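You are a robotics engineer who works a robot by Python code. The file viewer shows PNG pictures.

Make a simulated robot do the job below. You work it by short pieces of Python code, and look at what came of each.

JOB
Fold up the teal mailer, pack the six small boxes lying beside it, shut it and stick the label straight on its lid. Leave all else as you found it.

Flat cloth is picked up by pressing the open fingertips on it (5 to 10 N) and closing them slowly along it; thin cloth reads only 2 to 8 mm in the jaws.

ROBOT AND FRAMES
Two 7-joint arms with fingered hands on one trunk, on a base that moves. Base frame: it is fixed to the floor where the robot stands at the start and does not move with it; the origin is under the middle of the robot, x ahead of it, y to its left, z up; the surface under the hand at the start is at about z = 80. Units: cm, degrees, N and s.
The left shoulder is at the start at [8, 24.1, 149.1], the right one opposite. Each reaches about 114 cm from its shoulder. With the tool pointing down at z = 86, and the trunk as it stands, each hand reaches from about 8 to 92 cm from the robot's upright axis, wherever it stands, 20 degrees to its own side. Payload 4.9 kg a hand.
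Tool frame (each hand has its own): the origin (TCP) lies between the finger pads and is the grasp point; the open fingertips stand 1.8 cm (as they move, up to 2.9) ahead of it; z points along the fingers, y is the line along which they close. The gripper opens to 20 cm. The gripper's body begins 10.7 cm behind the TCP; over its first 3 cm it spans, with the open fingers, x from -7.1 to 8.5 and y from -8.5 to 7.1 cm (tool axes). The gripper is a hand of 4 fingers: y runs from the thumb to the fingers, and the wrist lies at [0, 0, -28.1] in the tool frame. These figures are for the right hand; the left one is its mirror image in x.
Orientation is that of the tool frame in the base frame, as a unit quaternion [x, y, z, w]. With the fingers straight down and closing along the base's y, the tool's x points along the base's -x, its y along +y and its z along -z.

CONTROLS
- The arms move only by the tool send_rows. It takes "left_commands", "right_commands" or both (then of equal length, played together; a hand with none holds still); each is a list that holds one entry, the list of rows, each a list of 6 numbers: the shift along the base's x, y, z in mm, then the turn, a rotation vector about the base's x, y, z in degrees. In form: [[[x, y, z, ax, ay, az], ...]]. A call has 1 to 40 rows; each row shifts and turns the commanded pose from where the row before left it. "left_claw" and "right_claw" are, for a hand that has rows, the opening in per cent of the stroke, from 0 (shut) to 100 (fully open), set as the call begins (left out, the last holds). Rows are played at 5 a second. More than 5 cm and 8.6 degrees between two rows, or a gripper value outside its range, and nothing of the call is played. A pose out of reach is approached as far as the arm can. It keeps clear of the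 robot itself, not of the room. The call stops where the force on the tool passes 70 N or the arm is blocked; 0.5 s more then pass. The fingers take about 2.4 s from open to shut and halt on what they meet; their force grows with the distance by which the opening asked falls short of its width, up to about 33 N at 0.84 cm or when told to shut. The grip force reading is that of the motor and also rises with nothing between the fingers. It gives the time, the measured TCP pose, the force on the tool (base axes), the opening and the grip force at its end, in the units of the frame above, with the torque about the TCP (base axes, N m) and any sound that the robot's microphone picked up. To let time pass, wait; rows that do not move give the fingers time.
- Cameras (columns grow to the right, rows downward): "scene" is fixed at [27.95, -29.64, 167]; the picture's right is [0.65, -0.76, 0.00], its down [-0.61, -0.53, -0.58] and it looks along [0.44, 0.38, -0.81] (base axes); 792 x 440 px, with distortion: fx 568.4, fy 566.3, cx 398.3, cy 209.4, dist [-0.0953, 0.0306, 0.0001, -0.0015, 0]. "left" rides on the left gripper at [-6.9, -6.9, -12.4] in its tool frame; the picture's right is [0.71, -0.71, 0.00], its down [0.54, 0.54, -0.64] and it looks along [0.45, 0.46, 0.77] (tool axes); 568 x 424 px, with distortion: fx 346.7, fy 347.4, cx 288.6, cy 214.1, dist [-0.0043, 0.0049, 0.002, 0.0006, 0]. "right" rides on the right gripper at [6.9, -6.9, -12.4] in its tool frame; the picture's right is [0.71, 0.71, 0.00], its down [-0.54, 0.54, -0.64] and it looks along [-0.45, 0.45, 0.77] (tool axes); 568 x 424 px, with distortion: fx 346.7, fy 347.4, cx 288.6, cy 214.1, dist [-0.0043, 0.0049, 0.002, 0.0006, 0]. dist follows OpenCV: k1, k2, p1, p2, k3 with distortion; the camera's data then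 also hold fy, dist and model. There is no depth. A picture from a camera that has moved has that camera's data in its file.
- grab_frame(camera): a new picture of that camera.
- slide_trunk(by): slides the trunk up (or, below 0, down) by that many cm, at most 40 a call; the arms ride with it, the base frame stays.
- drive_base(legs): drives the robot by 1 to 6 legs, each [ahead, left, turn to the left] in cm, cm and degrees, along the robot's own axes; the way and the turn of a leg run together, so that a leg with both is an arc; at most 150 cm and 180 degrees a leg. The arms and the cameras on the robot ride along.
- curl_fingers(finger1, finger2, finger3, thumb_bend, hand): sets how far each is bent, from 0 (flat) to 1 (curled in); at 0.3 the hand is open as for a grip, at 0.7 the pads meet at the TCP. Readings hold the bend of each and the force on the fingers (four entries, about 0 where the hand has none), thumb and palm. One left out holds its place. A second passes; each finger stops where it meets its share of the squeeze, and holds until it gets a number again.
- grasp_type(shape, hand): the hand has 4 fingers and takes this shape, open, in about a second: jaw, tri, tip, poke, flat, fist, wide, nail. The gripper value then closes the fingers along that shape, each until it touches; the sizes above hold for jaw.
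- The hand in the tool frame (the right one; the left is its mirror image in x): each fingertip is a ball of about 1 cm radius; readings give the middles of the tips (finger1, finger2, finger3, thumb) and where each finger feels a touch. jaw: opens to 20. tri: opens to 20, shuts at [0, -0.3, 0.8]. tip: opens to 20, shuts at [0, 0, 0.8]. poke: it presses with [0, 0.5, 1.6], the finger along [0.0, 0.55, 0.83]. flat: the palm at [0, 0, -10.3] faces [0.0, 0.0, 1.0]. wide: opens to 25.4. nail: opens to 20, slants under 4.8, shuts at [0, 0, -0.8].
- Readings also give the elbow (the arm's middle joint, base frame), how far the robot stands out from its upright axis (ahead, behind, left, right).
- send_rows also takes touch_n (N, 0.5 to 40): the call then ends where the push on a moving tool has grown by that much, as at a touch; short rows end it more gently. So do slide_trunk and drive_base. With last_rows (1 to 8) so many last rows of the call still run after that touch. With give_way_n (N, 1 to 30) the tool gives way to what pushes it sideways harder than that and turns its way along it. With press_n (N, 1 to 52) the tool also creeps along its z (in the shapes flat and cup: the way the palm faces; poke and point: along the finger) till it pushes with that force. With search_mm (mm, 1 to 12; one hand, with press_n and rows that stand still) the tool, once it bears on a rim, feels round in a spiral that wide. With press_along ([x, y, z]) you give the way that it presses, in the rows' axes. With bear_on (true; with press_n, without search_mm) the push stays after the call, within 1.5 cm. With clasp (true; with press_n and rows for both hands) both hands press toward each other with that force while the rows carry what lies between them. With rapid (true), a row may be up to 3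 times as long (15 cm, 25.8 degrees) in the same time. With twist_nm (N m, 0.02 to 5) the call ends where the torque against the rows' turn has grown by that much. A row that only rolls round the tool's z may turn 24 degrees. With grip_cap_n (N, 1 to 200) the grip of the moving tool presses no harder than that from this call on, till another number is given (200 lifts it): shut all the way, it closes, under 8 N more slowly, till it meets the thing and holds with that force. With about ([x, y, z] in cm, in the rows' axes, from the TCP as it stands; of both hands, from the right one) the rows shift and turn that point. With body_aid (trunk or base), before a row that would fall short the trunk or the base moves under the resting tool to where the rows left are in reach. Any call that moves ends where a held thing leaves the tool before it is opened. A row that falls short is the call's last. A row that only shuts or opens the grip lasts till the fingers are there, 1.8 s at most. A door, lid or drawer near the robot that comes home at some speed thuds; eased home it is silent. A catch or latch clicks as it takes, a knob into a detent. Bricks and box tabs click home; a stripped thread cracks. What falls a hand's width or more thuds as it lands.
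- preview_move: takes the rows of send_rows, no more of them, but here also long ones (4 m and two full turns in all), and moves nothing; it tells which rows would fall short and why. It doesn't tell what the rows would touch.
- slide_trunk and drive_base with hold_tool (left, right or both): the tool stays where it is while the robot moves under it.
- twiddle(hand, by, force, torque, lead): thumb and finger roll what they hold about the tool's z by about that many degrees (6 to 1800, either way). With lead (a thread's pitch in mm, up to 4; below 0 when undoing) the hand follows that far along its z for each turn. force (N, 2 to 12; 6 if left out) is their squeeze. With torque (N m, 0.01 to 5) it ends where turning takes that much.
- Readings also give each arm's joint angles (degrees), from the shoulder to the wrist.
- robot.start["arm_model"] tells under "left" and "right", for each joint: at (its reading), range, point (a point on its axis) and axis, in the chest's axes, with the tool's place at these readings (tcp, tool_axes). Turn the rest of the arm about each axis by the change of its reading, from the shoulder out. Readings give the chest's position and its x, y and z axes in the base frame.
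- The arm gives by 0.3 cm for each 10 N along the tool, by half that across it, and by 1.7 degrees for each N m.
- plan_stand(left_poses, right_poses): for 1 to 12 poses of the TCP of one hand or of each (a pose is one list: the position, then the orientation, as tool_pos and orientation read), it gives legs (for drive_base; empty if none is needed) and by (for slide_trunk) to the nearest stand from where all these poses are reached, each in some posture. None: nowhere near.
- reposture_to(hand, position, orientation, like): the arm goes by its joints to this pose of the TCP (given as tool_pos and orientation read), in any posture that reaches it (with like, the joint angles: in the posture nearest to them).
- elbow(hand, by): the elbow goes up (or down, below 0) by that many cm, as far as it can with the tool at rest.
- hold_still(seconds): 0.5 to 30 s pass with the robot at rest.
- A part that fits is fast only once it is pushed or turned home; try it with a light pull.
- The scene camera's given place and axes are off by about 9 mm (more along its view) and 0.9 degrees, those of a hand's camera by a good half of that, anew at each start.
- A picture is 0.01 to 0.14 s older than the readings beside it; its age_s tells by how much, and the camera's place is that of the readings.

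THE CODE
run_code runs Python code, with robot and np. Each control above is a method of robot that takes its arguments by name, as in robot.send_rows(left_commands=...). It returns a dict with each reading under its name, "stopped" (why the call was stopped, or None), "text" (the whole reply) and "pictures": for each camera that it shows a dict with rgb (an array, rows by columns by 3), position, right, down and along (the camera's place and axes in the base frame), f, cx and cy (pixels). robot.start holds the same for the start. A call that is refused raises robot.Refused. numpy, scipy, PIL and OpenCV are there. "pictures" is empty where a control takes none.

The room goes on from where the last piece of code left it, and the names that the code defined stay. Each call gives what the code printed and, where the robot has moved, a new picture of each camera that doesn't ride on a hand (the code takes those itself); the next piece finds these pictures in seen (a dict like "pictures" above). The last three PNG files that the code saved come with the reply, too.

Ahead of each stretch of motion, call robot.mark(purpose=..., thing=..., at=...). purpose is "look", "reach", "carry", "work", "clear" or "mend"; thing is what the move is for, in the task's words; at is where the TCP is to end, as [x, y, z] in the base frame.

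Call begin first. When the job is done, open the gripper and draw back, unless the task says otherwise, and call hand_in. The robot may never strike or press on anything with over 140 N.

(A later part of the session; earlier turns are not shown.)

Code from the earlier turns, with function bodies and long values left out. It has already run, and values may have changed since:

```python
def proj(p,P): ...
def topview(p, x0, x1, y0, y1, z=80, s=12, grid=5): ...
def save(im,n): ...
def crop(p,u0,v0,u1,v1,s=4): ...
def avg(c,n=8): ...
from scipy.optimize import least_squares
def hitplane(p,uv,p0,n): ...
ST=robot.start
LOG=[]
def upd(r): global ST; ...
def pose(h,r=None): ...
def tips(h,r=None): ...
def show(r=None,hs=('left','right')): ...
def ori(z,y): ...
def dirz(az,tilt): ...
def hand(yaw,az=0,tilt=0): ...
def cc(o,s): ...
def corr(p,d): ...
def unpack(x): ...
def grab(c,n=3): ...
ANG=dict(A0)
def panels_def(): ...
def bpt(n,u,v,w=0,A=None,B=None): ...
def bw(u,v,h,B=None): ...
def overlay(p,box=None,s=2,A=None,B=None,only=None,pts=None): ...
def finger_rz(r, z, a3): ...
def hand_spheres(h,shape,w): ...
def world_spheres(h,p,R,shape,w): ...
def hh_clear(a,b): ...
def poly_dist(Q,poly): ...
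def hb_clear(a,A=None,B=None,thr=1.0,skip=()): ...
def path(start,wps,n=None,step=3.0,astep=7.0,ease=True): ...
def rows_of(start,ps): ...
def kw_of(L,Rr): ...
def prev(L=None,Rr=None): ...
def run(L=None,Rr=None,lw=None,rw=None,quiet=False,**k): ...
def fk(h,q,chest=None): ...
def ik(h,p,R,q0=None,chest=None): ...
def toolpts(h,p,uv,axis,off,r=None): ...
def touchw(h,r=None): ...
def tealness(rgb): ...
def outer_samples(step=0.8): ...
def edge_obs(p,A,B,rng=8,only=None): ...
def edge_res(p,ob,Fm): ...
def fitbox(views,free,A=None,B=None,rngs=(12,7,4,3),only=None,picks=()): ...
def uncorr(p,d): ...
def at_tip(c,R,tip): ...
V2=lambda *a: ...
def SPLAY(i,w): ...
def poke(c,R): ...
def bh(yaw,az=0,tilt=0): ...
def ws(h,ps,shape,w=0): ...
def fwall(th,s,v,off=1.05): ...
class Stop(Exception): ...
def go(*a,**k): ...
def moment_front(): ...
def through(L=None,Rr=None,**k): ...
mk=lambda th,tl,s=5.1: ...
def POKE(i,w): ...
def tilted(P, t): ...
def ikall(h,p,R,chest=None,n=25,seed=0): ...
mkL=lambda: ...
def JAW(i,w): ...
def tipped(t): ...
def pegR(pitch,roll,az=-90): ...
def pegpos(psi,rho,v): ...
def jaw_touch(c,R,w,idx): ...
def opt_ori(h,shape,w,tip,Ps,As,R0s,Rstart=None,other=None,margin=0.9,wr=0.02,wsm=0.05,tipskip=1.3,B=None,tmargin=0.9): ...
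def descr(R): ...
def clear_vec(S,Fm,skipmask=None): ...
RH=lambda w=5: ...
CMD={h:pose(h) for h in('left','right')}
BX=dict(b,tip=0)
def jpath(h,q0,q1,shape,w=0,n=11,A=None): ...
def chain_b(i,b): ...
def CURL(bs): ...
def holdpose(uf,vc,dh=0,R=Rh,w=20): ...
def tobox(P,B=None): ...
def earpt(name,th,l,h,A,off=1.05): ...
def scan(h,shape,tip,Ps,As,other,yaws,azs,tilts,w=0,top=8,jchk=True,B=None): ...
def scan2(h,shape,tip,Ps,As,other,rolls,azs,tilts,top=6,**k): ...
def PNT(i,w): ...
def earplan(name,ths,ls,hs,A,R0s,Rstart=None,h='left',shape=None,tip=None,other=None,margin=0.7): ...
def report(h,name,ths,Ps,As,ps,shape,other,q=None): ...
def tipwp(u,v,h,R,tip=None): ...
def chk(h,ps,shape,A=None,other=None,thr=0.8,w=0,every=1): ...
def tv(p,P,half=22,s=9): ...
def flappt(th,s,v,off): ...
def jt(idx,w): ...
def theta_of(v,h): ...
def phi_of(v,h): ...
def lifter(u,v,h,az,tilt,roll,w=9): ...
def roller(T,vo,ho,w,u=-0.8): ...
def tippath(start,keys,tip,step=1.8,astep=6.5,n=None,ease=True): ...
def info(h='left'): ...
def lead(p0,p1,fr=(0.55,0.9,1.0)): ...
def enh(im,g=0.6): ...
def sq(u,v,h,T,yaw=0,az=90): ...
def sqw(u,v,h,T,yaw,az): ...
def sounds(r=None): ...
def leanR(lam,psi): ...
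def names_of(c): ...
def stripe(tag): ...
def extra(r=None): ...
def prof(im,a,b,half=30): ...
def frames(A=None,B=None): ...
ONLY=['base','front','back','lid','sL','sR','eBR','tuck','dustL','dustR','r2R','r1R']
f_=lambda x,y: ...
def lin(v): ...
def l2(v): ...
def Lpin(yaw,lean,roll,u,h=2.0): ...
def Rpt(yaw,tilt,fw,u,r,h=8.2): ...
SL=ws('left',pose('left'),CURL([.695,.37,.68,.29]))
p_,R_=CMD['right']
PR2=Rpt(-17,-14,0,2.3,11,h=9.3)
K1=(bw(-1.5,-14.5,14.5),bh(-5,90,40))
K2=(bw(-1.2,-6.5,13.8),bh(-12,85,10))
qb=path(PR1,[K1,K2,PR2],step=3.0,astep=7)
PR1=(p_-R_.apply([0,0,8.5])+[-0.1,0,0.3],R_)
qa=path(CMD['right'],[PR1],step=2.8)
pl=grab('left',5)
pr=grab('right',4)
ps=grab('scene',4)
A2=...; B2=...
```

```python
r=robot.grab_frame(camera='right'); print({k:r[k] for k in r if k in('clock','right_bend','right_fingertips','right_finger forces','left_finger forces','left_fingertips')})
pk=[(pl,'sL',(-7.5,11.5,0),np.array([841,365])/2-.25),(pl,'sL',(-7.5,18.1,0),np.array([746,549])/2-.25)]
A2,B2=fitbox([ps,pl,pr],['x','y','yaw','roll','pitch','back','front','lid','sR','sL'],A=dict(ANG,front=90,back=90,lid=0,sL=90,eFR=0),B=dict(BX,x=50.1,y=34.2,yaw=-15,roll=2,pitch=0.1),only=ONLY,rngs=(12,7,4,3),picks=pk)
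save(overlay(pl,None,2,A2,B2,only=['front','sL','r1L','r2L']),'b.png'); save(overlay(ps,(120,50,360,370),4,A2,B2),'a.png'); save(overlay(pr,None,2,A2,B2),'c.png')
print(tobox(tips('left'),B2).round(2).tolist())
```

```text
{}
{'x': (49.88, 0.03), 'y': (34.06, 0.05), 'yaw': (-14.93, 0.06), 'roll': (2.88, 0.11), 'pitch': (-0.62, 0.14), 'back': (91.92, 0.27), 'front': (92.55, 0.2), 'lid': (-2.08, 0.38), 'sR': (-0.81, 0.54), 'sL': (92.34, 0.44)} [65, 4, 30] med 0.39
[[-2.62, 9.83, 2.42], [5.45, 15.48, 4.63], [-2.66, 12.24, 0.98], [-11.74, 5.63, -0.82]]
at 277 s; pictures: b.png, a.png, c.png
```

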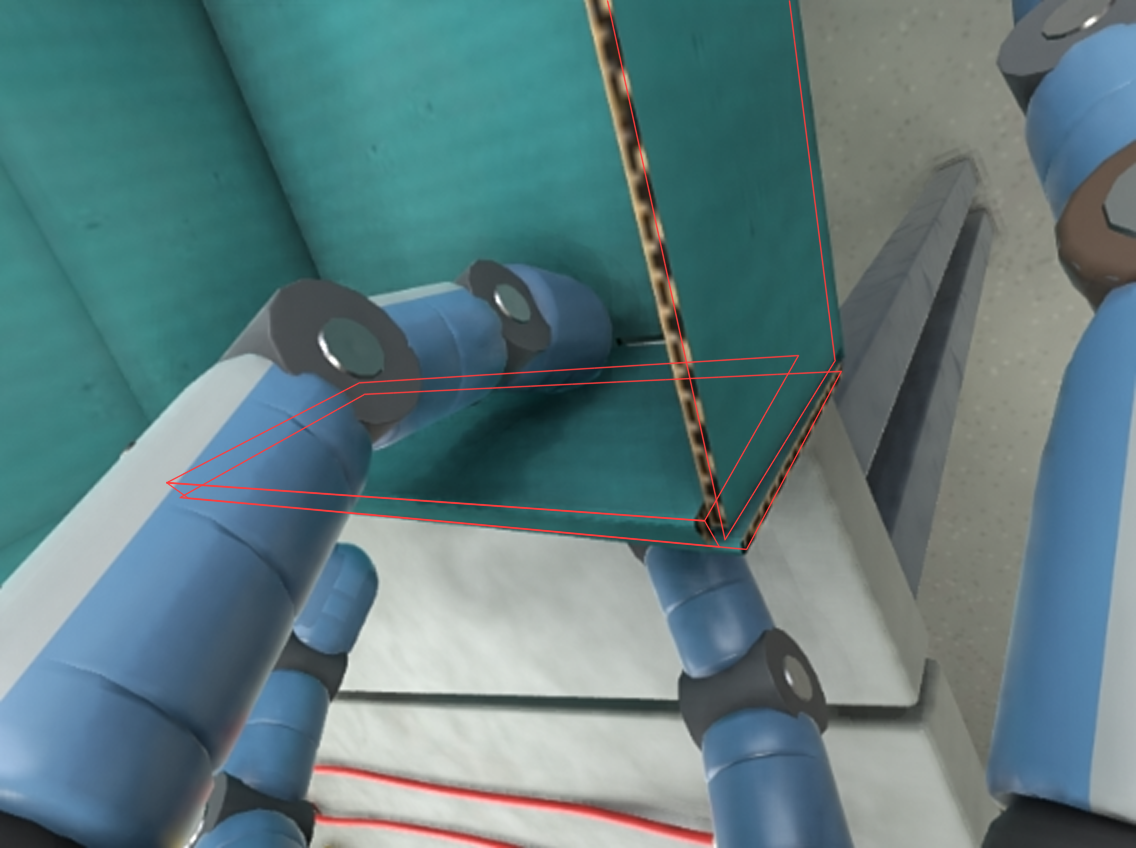

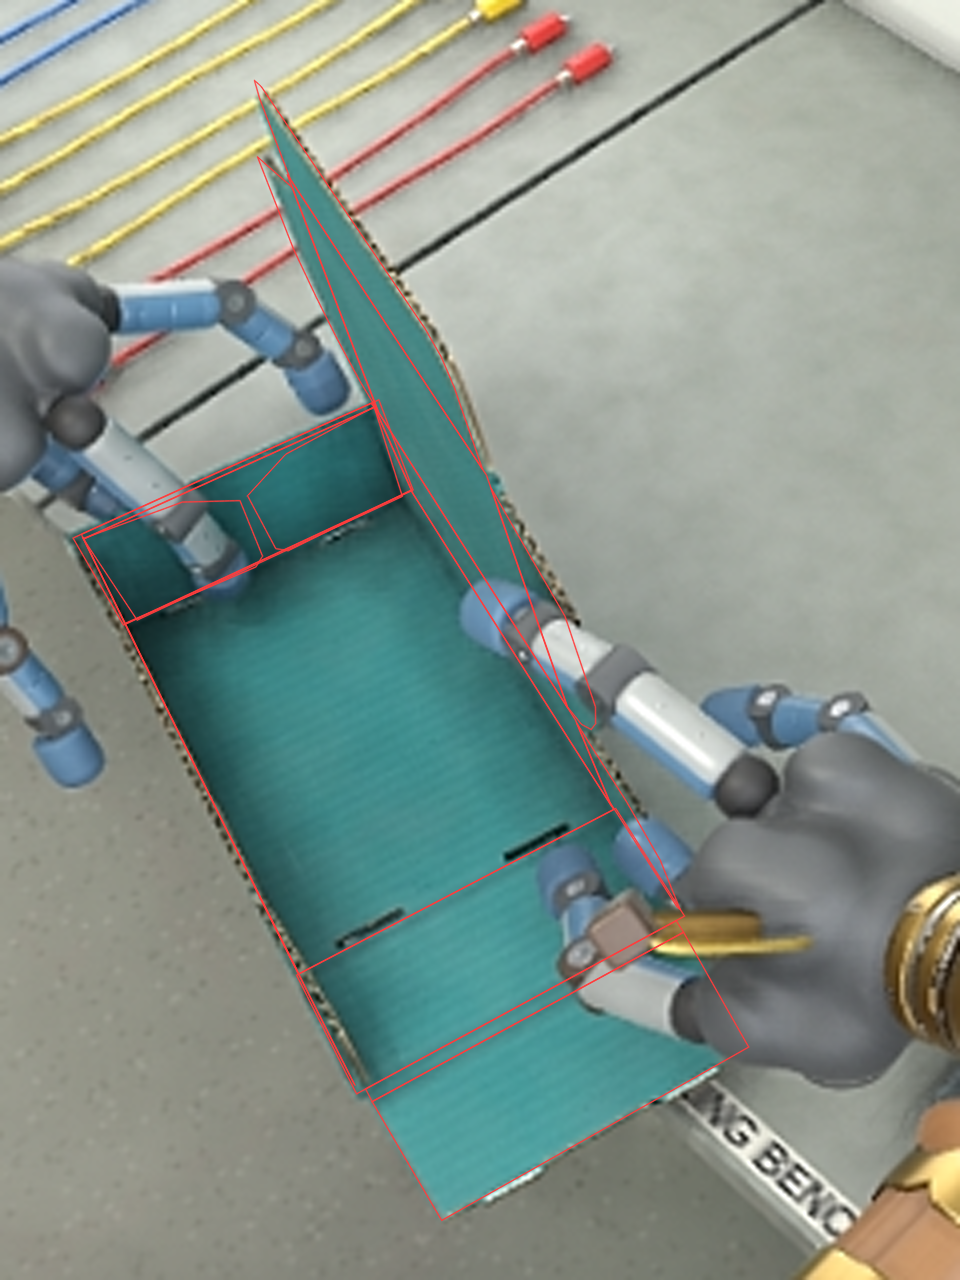

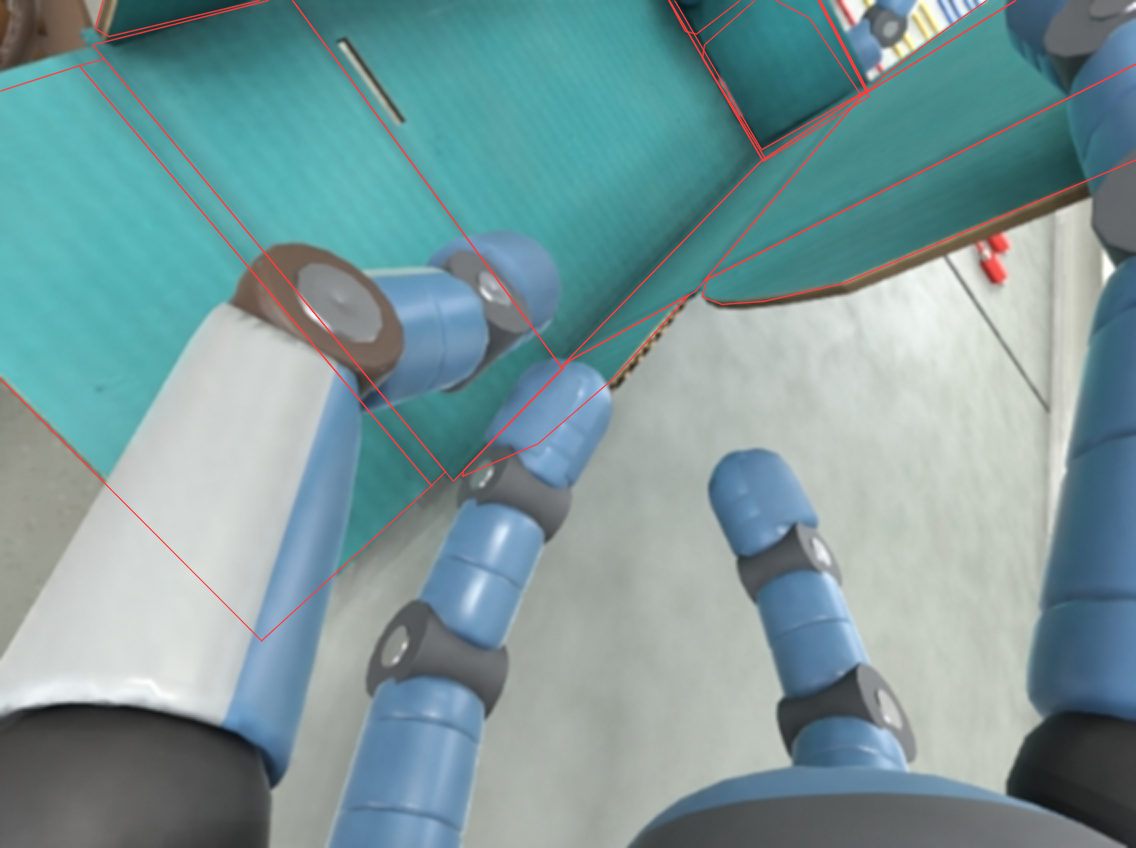

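```python
BX.update(x=B2['x'],y=B2['y'],yaw=B2['yaw'],roll=2.9,pitch=0); ANG.update(front=92,back=91,lid=-1,eFR=0,sR=-1)
SL=ws('left',pose('left'),CURL([.695,.37,.68,.29]))
for ry,rt,fw,u in [(-17,-14,0,2.3),(-10,-14,3,2.0),(-10,-14,0,1.2),(-5,-14,3,1.0),(-17,-10,0,2.3),(-22,-14,0,3.0)]:
    P=Rpt(ry,rt,fw,u,11,h=8.2); P=(P[0]+bw(0,.35,0)-bw(0,0,0),P[1]); S=ws('right',P,CURL([.3,.68,.7,.68])); print(ry,rt,fw,u,hb_clear(S,thr=1.3,skip=('f1.2',)),hh_clear(S,SL))
PR2=Rpt(-14,-13,0,1.8,11,h=9.4); PR2=(PR2[0]+bw(0,.35,0)-bw(0,0,0),PR2[1])
print(tobox(CMD['right'][0]))
K1=(bw(1.0,-18.5,13.5),bh(8,100,48)); K2=(bw(-1.5,-9.5,14.5),bh(-5,88,16))
qb=path(CMD['right'],[K1,K2,PR2],step=3.0,astep=7)
for k,s in enumerate(qb):
    b=min(.68,.51+.03*k); S=ws('right',s,CURL([.3,b,.7,.68])); print(k,tobox(s[0]).round(1),hb_clear(S,thr=.9),hh_clear(S,SL))
prev(Rr=qb)
```

```text
-17 -14 0 2.3 {'tuck:body': 1.21} (np.float64(0.36), 'cam', 'body')
-10 -14 3 2.0 {'lid:f2.0': 1.11, 'lid:f2.1': 1.21, 'tuck:body': 0.82} (np.float64(0.48), 'cam', 'body')
-10 -14 0 1.2 {'tuck:body': 0.88} (np.float64(0.66), 'cam', 'body')
-5 -14 3 1.0 {'lid:f2.0': 1.1, 'lid:f2.1': 1.2, 'tuck:body': 0.82} (np.float64(0.74), 'cam', 'body')
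-17 -10 0 2.3 {'tuck:body': 1.21} (np.float64(0.91), 'cam', 'body')
-22 -14 0 3.0 {} (np.float64(0.25), 'cam', 'body')
[  6.8  -18.03   9.18]
0 [  5.5 -18.3  10.2] {} (np.float64(21.81), 'f1.2', 'cam')
1 [  3.1 -18.7  11.9] {} (np.float64(20.38), 'f1.2', 'cam')
2 [  1.4 -18.7  13.1] {} (np.float64(19.14), 'f1.2', 'cam')
3 [  0.9 -18.2  13.6] {} (np.float64(18.02), 'f1.2', 'cam')
4 [  0.6 -17.2  13.9] {} (np.float64(16.47), 'f1.2', 'cam')
5 [  0.2 -15.6  14.2] {} (np.float64(14.64), 'f1.2', 'cam')
6 [ -0.3 -13.8  14.3] {} (np.float64(12.73), 'f1.2', 'cam')
7 [ -0.9 -11.8  14.4] {} (np.float64(10.87), 'f1.2', 'body')
8 [-1.4 -9.9 14.5] {} (np.float64(8.6), 'f1.2', 'f1.0')
9 [-1.8 -8.1 14.4] {} (np.float64(6.51), 'f1.2', 'f1.0')
10 [-1.8 -6.2 14.2] {} (np.float64(4.6), 'f1.2', 'f1.0')
11 [-1.7 -4.1 13.8] {} (np.float64(3.05), 'f1.2', 'f1.0')
12 [-1.3 -1.9 13.3] {} (np.float64(2.31), 'f1.2', 'f1.0')
13 [-1.  -0.  12.8] {} (np.float64(2.56), 'f1.2', 'f1.0')
14 [-0.9  0.9 12.6] {} (np.float64(1.48), 'cam', 'body')
every row is in reach
right fingertips at the last pose, as now bent (base frame): [[54.6, 44.3, 89.3], [54.0, 32.2, 91.4], [48.8, 34.2, 92.0], [47.6, 35.9, 91.5]]
at 277 s; pictures: scene
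```

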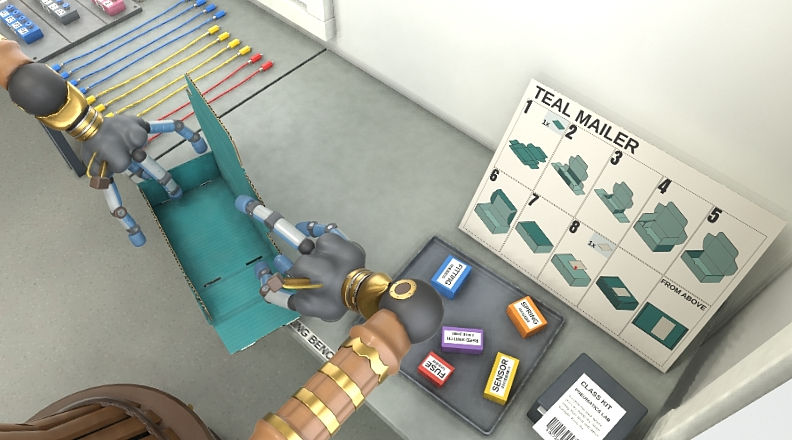

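```python
def Rp2(u,v,h,tilt=-7,yaw=-14):
    P=Rpt(yaw,tilt,0,u,11,h=h); return (P[0]+bw(0,v-10.75,0)-bw(0,0,0),P[1])
PR2=Rp2(1.8,11.0,9.6)
print(hh_clear(ws('right',Rp2(1.8,11.0,8.0),CURL([.3,.68,.7,.68])),SL))
qb=path(CMD['right'],[K1,K2,PR2],step=3.0,astep=7)
robot.mark(purpose='reach',thing='rim of the left wall of the mailer',at=[float(x) for x in PR2[0]])
through(Rr=qb); info(); print(ST['right_bend'])
pl=grab('left',4); pr=grab('right',4); ps=grab('scene',3)
A2,B2=fitbox([ps,pl,pr],['x','y','yaw','roll','pitch','back','front','lid','sR'],A=dict(ANG),B=dict(BX,pitch=0.1),only=ONLY,rngs=(12,7,4,3))
save(overlay(pl,None,2,A2,B2,only=['front','sL','r1L','r2L']),'b.png'); save(overlay(pr,None,2,A2,B2),'c.png')
print(tobox(tips('right'),B2).round(2).tolist())
```

```text
(np.float64(1.41), 'cam', 'body')
t 281.8 stopped: None
right pos [50.08 34.16 93.2 ] z [ 0.05 -0.09 -0.99] y [ 0.85 -0.51  0.09] F [7.4, -22.9, 33.8] w 9.54 fingers ff [0.1, 20.2, 0.0, 0.0, 0.1, 26.0]
   q [26.2, 39.2, -86.7, 105.1, 35.9, -107.6, 100.9] elb [32.65, -1.16, 114.47] tips [[55.78, 43.49, 91.81], [53.63, 32.34, 91.79], [49.69, 33.31, 92.54], [48.83, 34.85, 92.27]]
  + left_touch [[1.26, -1.49, 0.28], None, [1.68, -0.29, 1.6], None]
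  + right_touch [None, [0.42, 3.27, 1.59], None, None]
  + right joints allow a turn about the tool's z of [80.0, -290.0]
281.8 stop None w 8.1 F [0.8, 16.2, 8.9] ff [3.4, 0.1, 61.2, 0.1, 0.0, 0.0] tips [[-4.78, 12.07, 2.67], [5.37, 16.29, 4.79], [-2.67, 13.4, 0.94], [-11.8, 6.43, -0.73]] | other [7.4, -22.9, 33.8] [0.1, 20.2, 0.0, 0.0, 0.1, 26.0]
[0.3, 0.56, 0.7, 0.68]
{'x': (46.78, 0.2), 'y': (51.35, 0.46), 'yaw': (-33.09, 1.16), 'roll': (13.64, 1.41), 'pitch': (38.9, 1.78), 'back': (85.82, 4.09), 'front': (92.0, 100.0), 'lid': (33.81, 4.67), 'sR': (-5.0, 2.11)} [29, 0, 9] med 0.53
[[11.82, -1.67, 11.76], [16.11, -12.19, 11.74], [12.28, -13.52, 12.49], [10.72, -12.71, 12.22]]
at 282 s; pictures: scene, b.png, c.png
```

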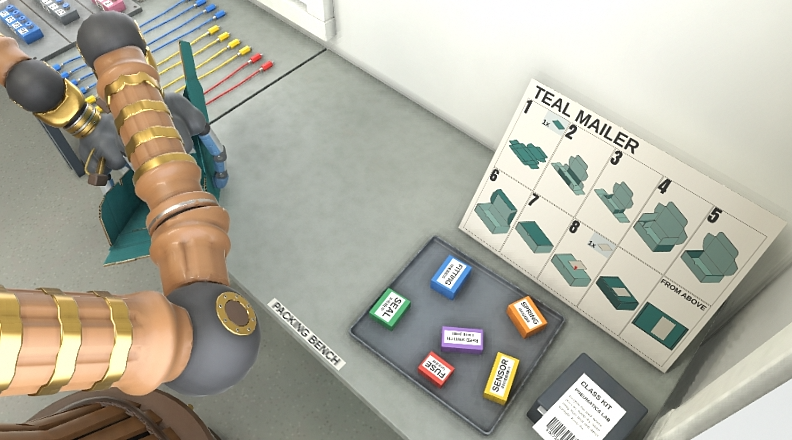

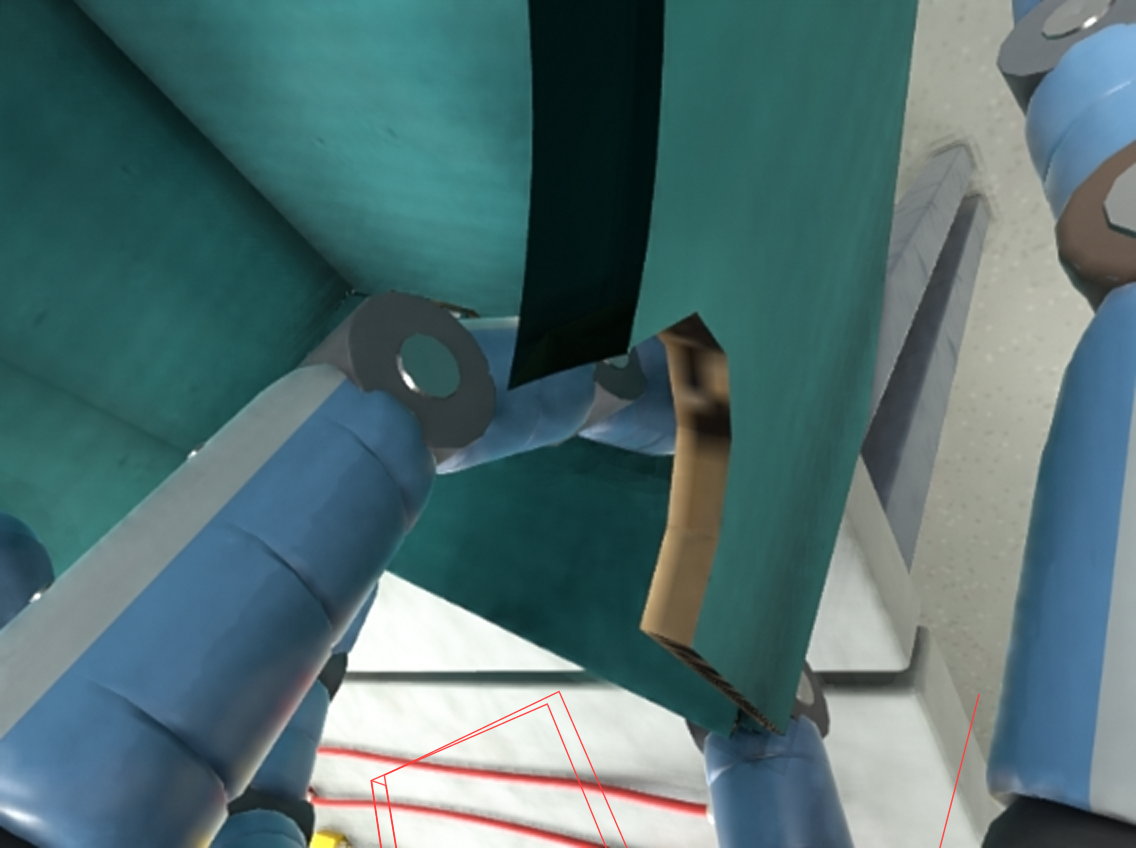

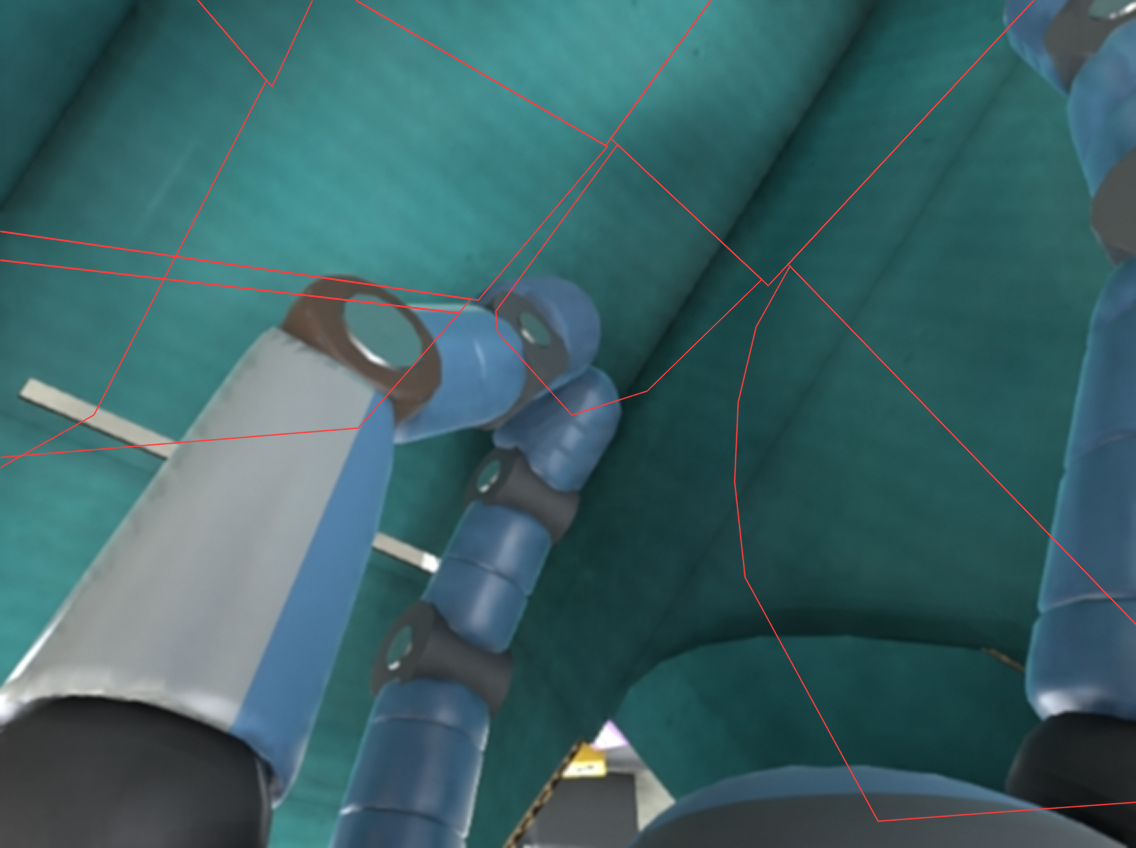

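```python
print(ST['text'])
for r in LOG[-3:]: print(r['clock'],r['stopped'])
ps=grab('scene',5); pl=grab('left',4); pr=grab('right',4)
save(enh(crop(ps,40,0,300,300,5),0.8),'a.png'); save(enh(crop(pl,0,0,568,424,2),0.7),'b.png'); save(enh(crop(pr,0,0,568,424,2),0.7),'c.png')
```

```text
clock: 281.8
left_tool_pos: [50.48, 46.38, 82.83]
left_orientation: [0.613, 0.744, -0.049, 0.262]
left_wrist_force: [0.8, 16.2, 8.9]
left_wrist_torque: [0.07, 0.01, -0.06]
left_grip_width: 8.1
left_grasp_force: 32.4
left_shape: fingers
left_bend: [0.78, 0.37, 0.64, 0.31]
left_finger forces: [3.4, 0.1, 61.2, 0.1, 0.0, 0.0]
left_fingertips: [[0.79, -1.87, -0.83], [-0.09, 9.23, 0.37], [1.96, 0.12, 1.15], [0.01, -11.32, 0.81]]
left_touch: [[1.26, -1.49, 0.28], -, [1.68, -0.29, 1.6], -]
left_joint angles: [58.5, 69.7, -137.5, 112.0, 24.2, -33.0, 102.5]
left_elbow: [28.72, 89.54, 130.71]
right_tool_pos: [50.08, 34.16, 93.2]
right_orientation: [0.87, 0.491, -0.002, 0.052]
right_wrist_force: [7.4, -22.9, 33.8]
right_wrist_torque: [1.07, -2.13, -0.55]
right_grip_width: 9.54
right_grasp_force: 23.1
right_shape: fingers
right_bend: [0.3, 0.56, 0.7, 0.68]
right_finger forces: [0.1, 20.2, 0.0, 0.0, 0.1, 26.0]
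right_fingertips: [[10.99, -0.04, 0.79], [0.36, 3.84, 1.74], [-0.89, 0.04, 0.72], [-0.01, -1.5, 0.8]]
right_touch: [-, [0.42, 3.27, 1.59], -, -]
right_joint angles: [26.2, 39.2, -86.7, 105.1, 35.9, -107.6, 100.9]
right_elbow: [32.65, -1.16, 114.47]
right joints allow a turn about the tool's z of: [80.0, -290.0]
trunk travel left (down, up): [-50.9, 33.1]
robot x, y, heading: [-2.93, 31.89, 0.0]
stands out: [63.6, 30.0, 66.0, 40.4]
chest position: [-2.49, 32.02, 149.02]
chest axes: [[1.0, -0.0017, -0.0019], [0.0017, 1.0, -0.0004], [0.0019, 0.0004, 1.0]]
277.5 None
279.6 stopped in row 8 (left hand): the held thing left the tool; the commanded pose is now the measured one
281.8 None
at 282 s; pictures: a.png, b.png, c.png
```

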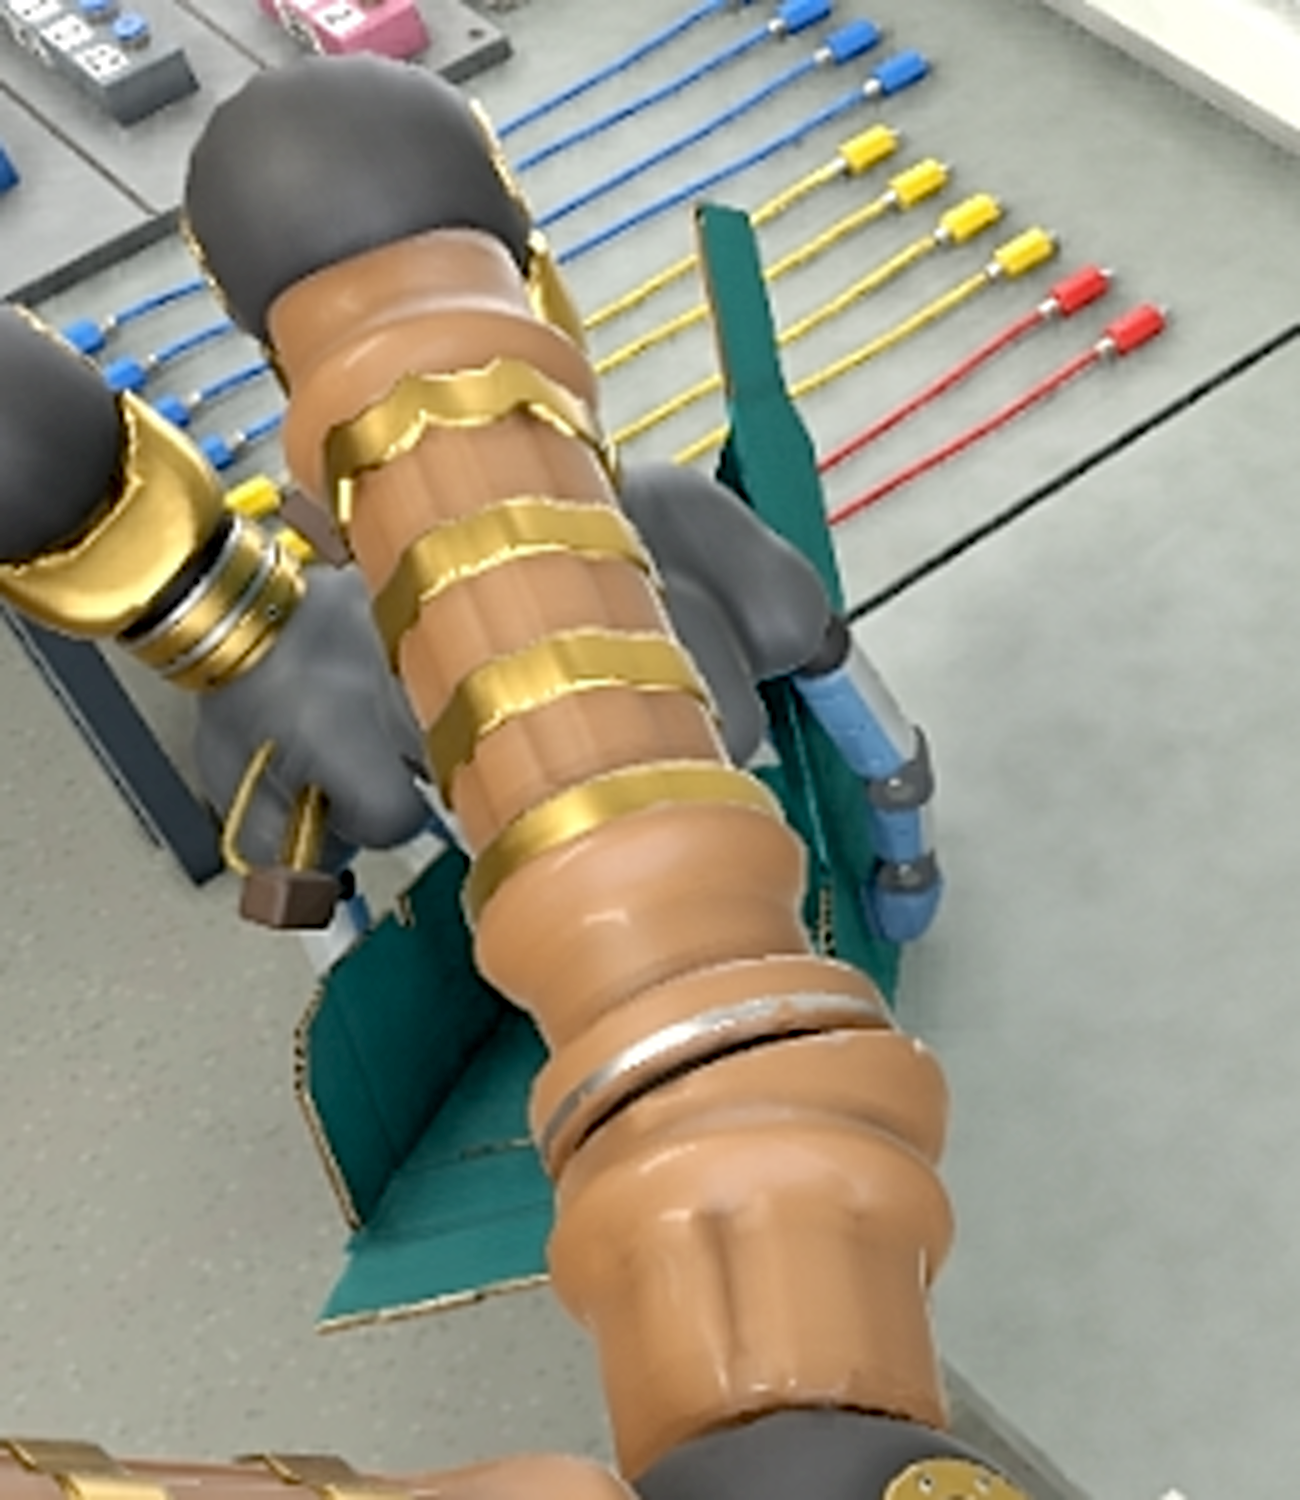

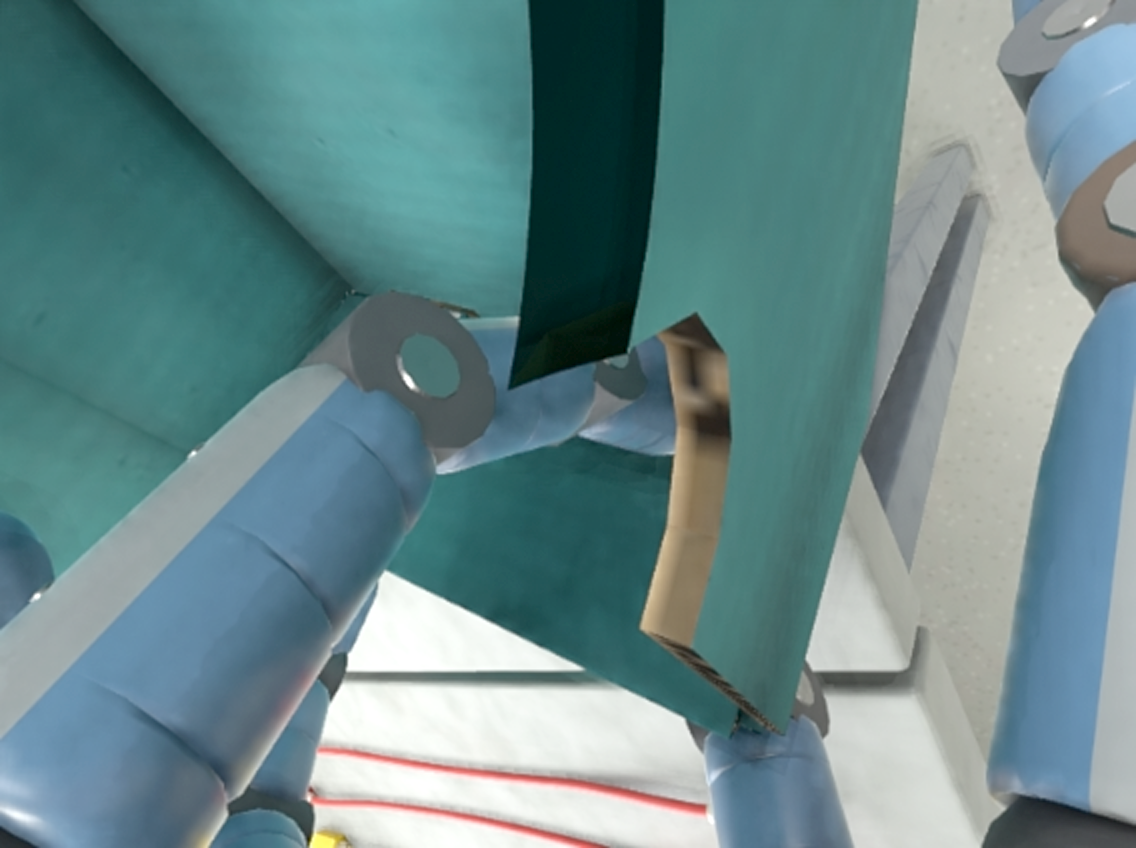

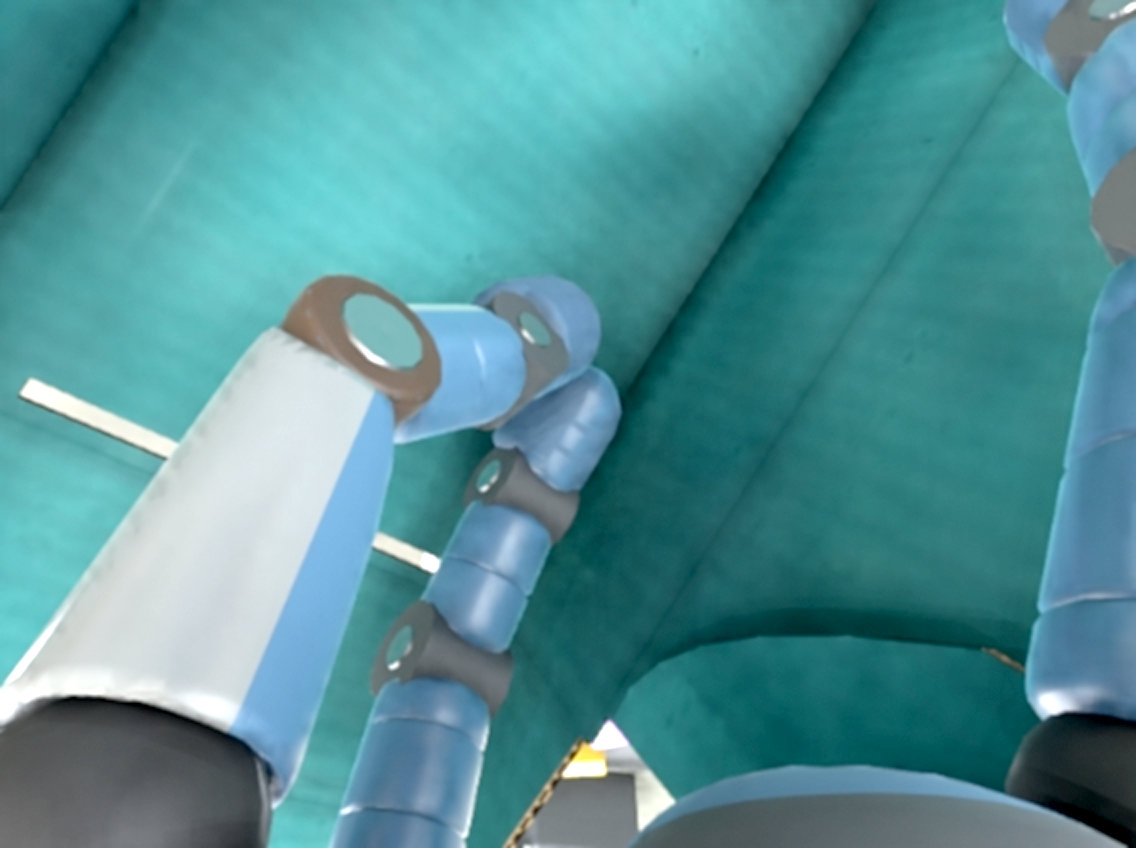

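```python
h2=lambda x,y:np.array([x,y])/2-.25
s5=lambda x,y:np.array([40+(x+.5)/5-.5,(y+.5)/5-.5])
pk=[(pr,'base',(-5.37,-10.57,.12),h2(30,379)),(pr,'base',(-5.37,-11.06,.12),h2(20,397)),(pr,'base',(5.65,-10.57,.12),h2(441,559)),(pr,'base',(5.65,-11.06,.12),h2(436,574)),
 (pl,'base',(7.26,10.7,.12),h2(350,293)),(ps,'r2R',(-6.82,-25.1,0),s5(320,1328)),(ps,'eFR',(-7.7,-18.1,0),s5(358,1225)),(pr,'back',(13.95,-10.9,0),h2(600,730)),(pl,'back',(13.95,10.8,0),h2(195,453))]
def fitp(free,A,B,pk):
    def setx(x):
        a,b=dict(A),dict(B)
        for k,v in zip(free,x): (b if k in b else a)[k]=float(v)
        return a,b
    x0=np.array([B[k] if k in B else A[k] for k in free],float)
    def f(x):
        Fm=frames(*setx(x)); return np.concatenate([proj(p,Fm[n][0]@np.array(q,float)+Fm[n][1])[0]-uv for p,n,q,uv in pk]+[(x-x0)*.02])
    s=least_squares(f,x0,loss='soft_l1',f_scale=2); print(dict(zip(free,s.x.round(2))),s.fun[:2*len(pk)].round(1)); return setx(s.x)
A3,B3=fitp(['x','y','z','yaw','roll','pitch','sR'],dict(ANG,front=92,back=92,lid=0,dustR=140),dict(BX,x=48,y=35,yaw=-25,roll=25,pitch=0.1),pk)
save(overlay(ps,(40,0,300,300),4,A3,B3),'a.png'); save(overlay(pl,None,2,A3,B3),'b.png'); save(overlay(pr,None,2,A3,B3),'c.png')
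Rb,tb=frames(A3,B3)['base']
print(((tips('left')-tb)@Rb).round(2),((tips('right')-tb)@Rb).round(2))
```

```text
{'x': np.float64(45.35), 'y': np.float64(36.21), 'z': np.float64(80.22), 'yaw': np.float64(-35.85), 'roll': np.float64(35.01), 'pitch': np.float64(6.23), 'sR': np.float64(-0.9)} [ 0.8  0.5 -1.2  1.7  5.2 -0.6  3.  -1.3 -5.5 -8.3 -3.5  0.4 -4.5 -0.9 -4.5 -2.1  0.9  3.4]
[[-4.07  9.83  0.41]
 [ 3.64 14.32  7.19]
 [-2.39 12.36  0.28]
 [-8.21  5.69 -7.22]] [[ 2.93  5.4   9.41]
 [ 7.7  -3.32  3.91]
 [ 3.87 -4.75  3.31]
 [ 2.32 -3.89  3.38]]
at 282 s; pictures: a.png, b.png, c.png
```

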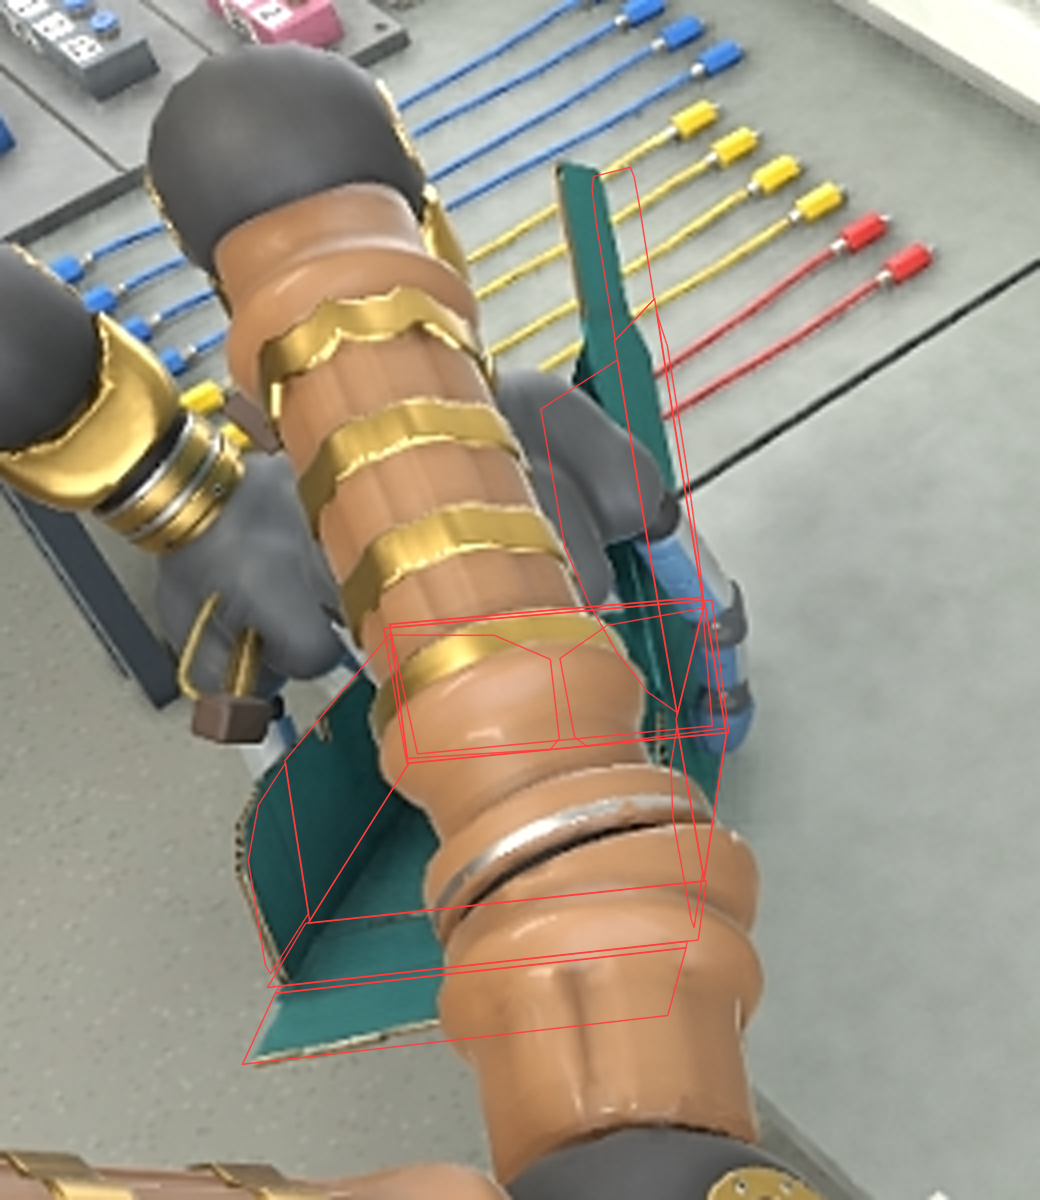

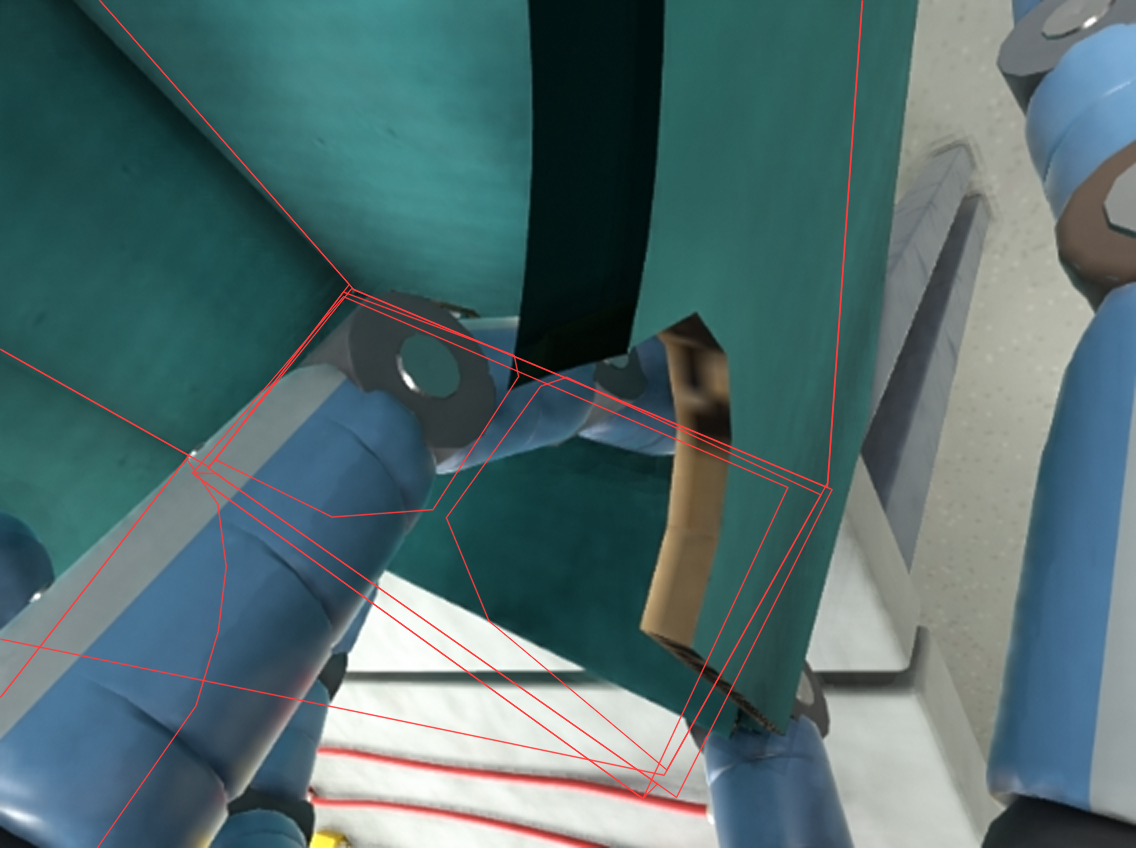

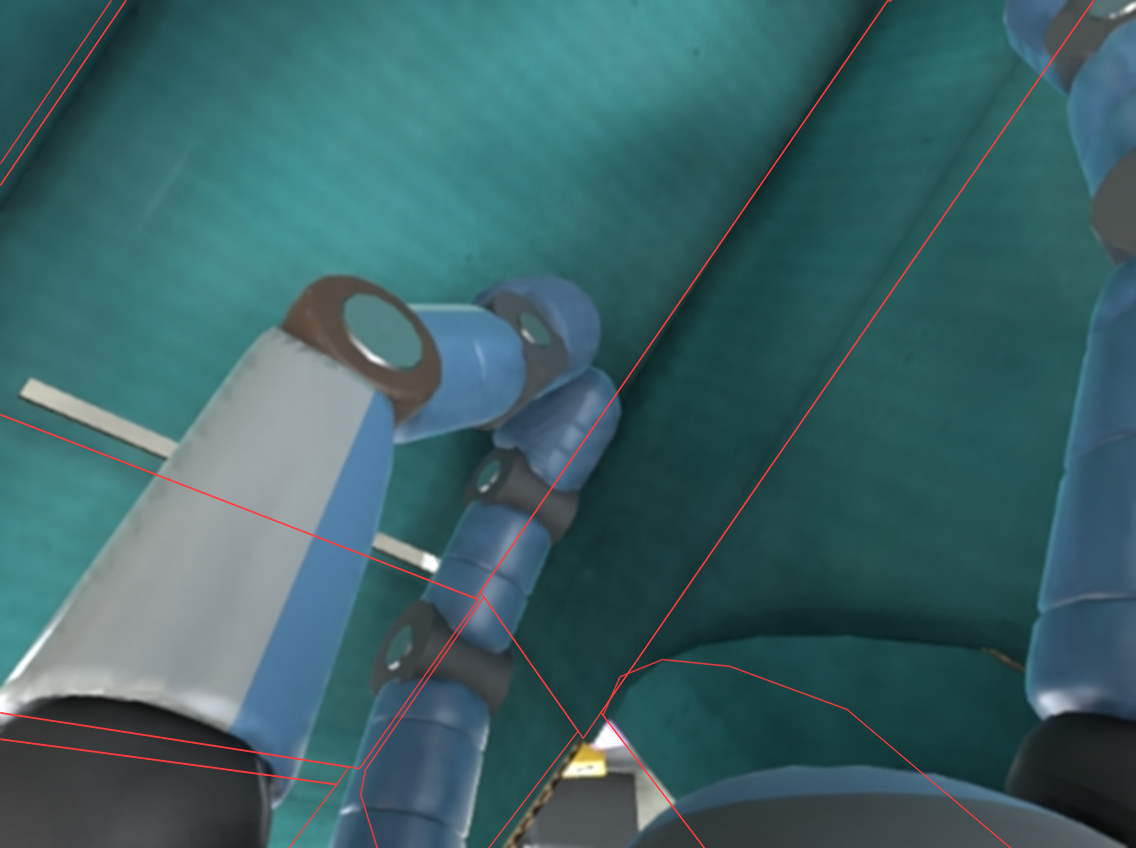

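```python
save(enh(crop(pl,150,130,270,190,10),0.55),'a.png')
pk2=pk+[(pl,'front',(-13.8,11.25,0),h2(775,728)),(ps,'tuck',(34.25,-8.5,0),s5(700,208))]
A3,B3=fitp(['x','y','z','yaw','roll','pitch','sR','front','back','lid','tuck'],dict(A3),dict(B3),pk2)
save(overlay(ps,(40,0,300,300),4,A3,B3),'c.png'); save(overlay(pl,None,2,A3,B3),'b.png')
Rb,tb=frames(A3,B3)['base']; o_=Rb@np.zeros(3)+tb
print('centre',o_.round(2)); print(((tips('left')-tb)@Rb).round(2),((tips('right')-tb)@Rb).round(2))
print([ (Rb@np.array(c)+tb).round(2).tolist() for c in [(-7.5,11.6,-.13),(7.5,11.6,-.13)]])
print(tips('left').round(2)); print(CMD['left'][0],pose('left')[0],CMD['right'][0],pose('right')[0])
```

```text
{'x': np.float64(45.27), 'y': np.float64(35.34), 'z': np.float64(80.32), 'yaw': np.float64(-31.19), 'roll': np.float64(34.68), 'pitch': np.float64(2.03), 'sR': np.float64(6.09), 'front': np.float64(89.98), 'back': np.float64(81.46), 'lid': np.float64(8.96), 'tuck': np.float64(0.06)} [ 0.4 -0.2 -0.7  0.3  2.4 -0.2  0.4 -0.9 -0.  -8.3 -2.   0.4 -1.4 10.5  0.7  1.   0.3  1.7 -0.1  0.2  0.3  4. ]
centre [46.62 37.09 87.07]
[[-3.45 10.23  1.64]
 [ 5.04 14.51  7.55]
 [-1.73 12.72  1.33]
 [-8.49  6.2  -5.51]] [[ 4.35  5.62  9.84]
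 [ 8.29 -3.21  3.88]
 [ 4.39 -4.55  3.69]
 [ 2.87 -3.65  3.93]]
[[44.9, 49.19, 80.63], [57.73, 41.43, 80.1]]
[[48.37 46.95 82.72]
 [59.27 48.41 84.84]
 [50.75 47.69 80.99]
 [40.13 43.31 79.32]]
[50.35 45.32 82.72] [50.48 46.38 82.83] [49.17 34.76 91.74] [50.08 34.16 93.2 ]
at 282 s; pictures: a.png, c.png, b.png
```

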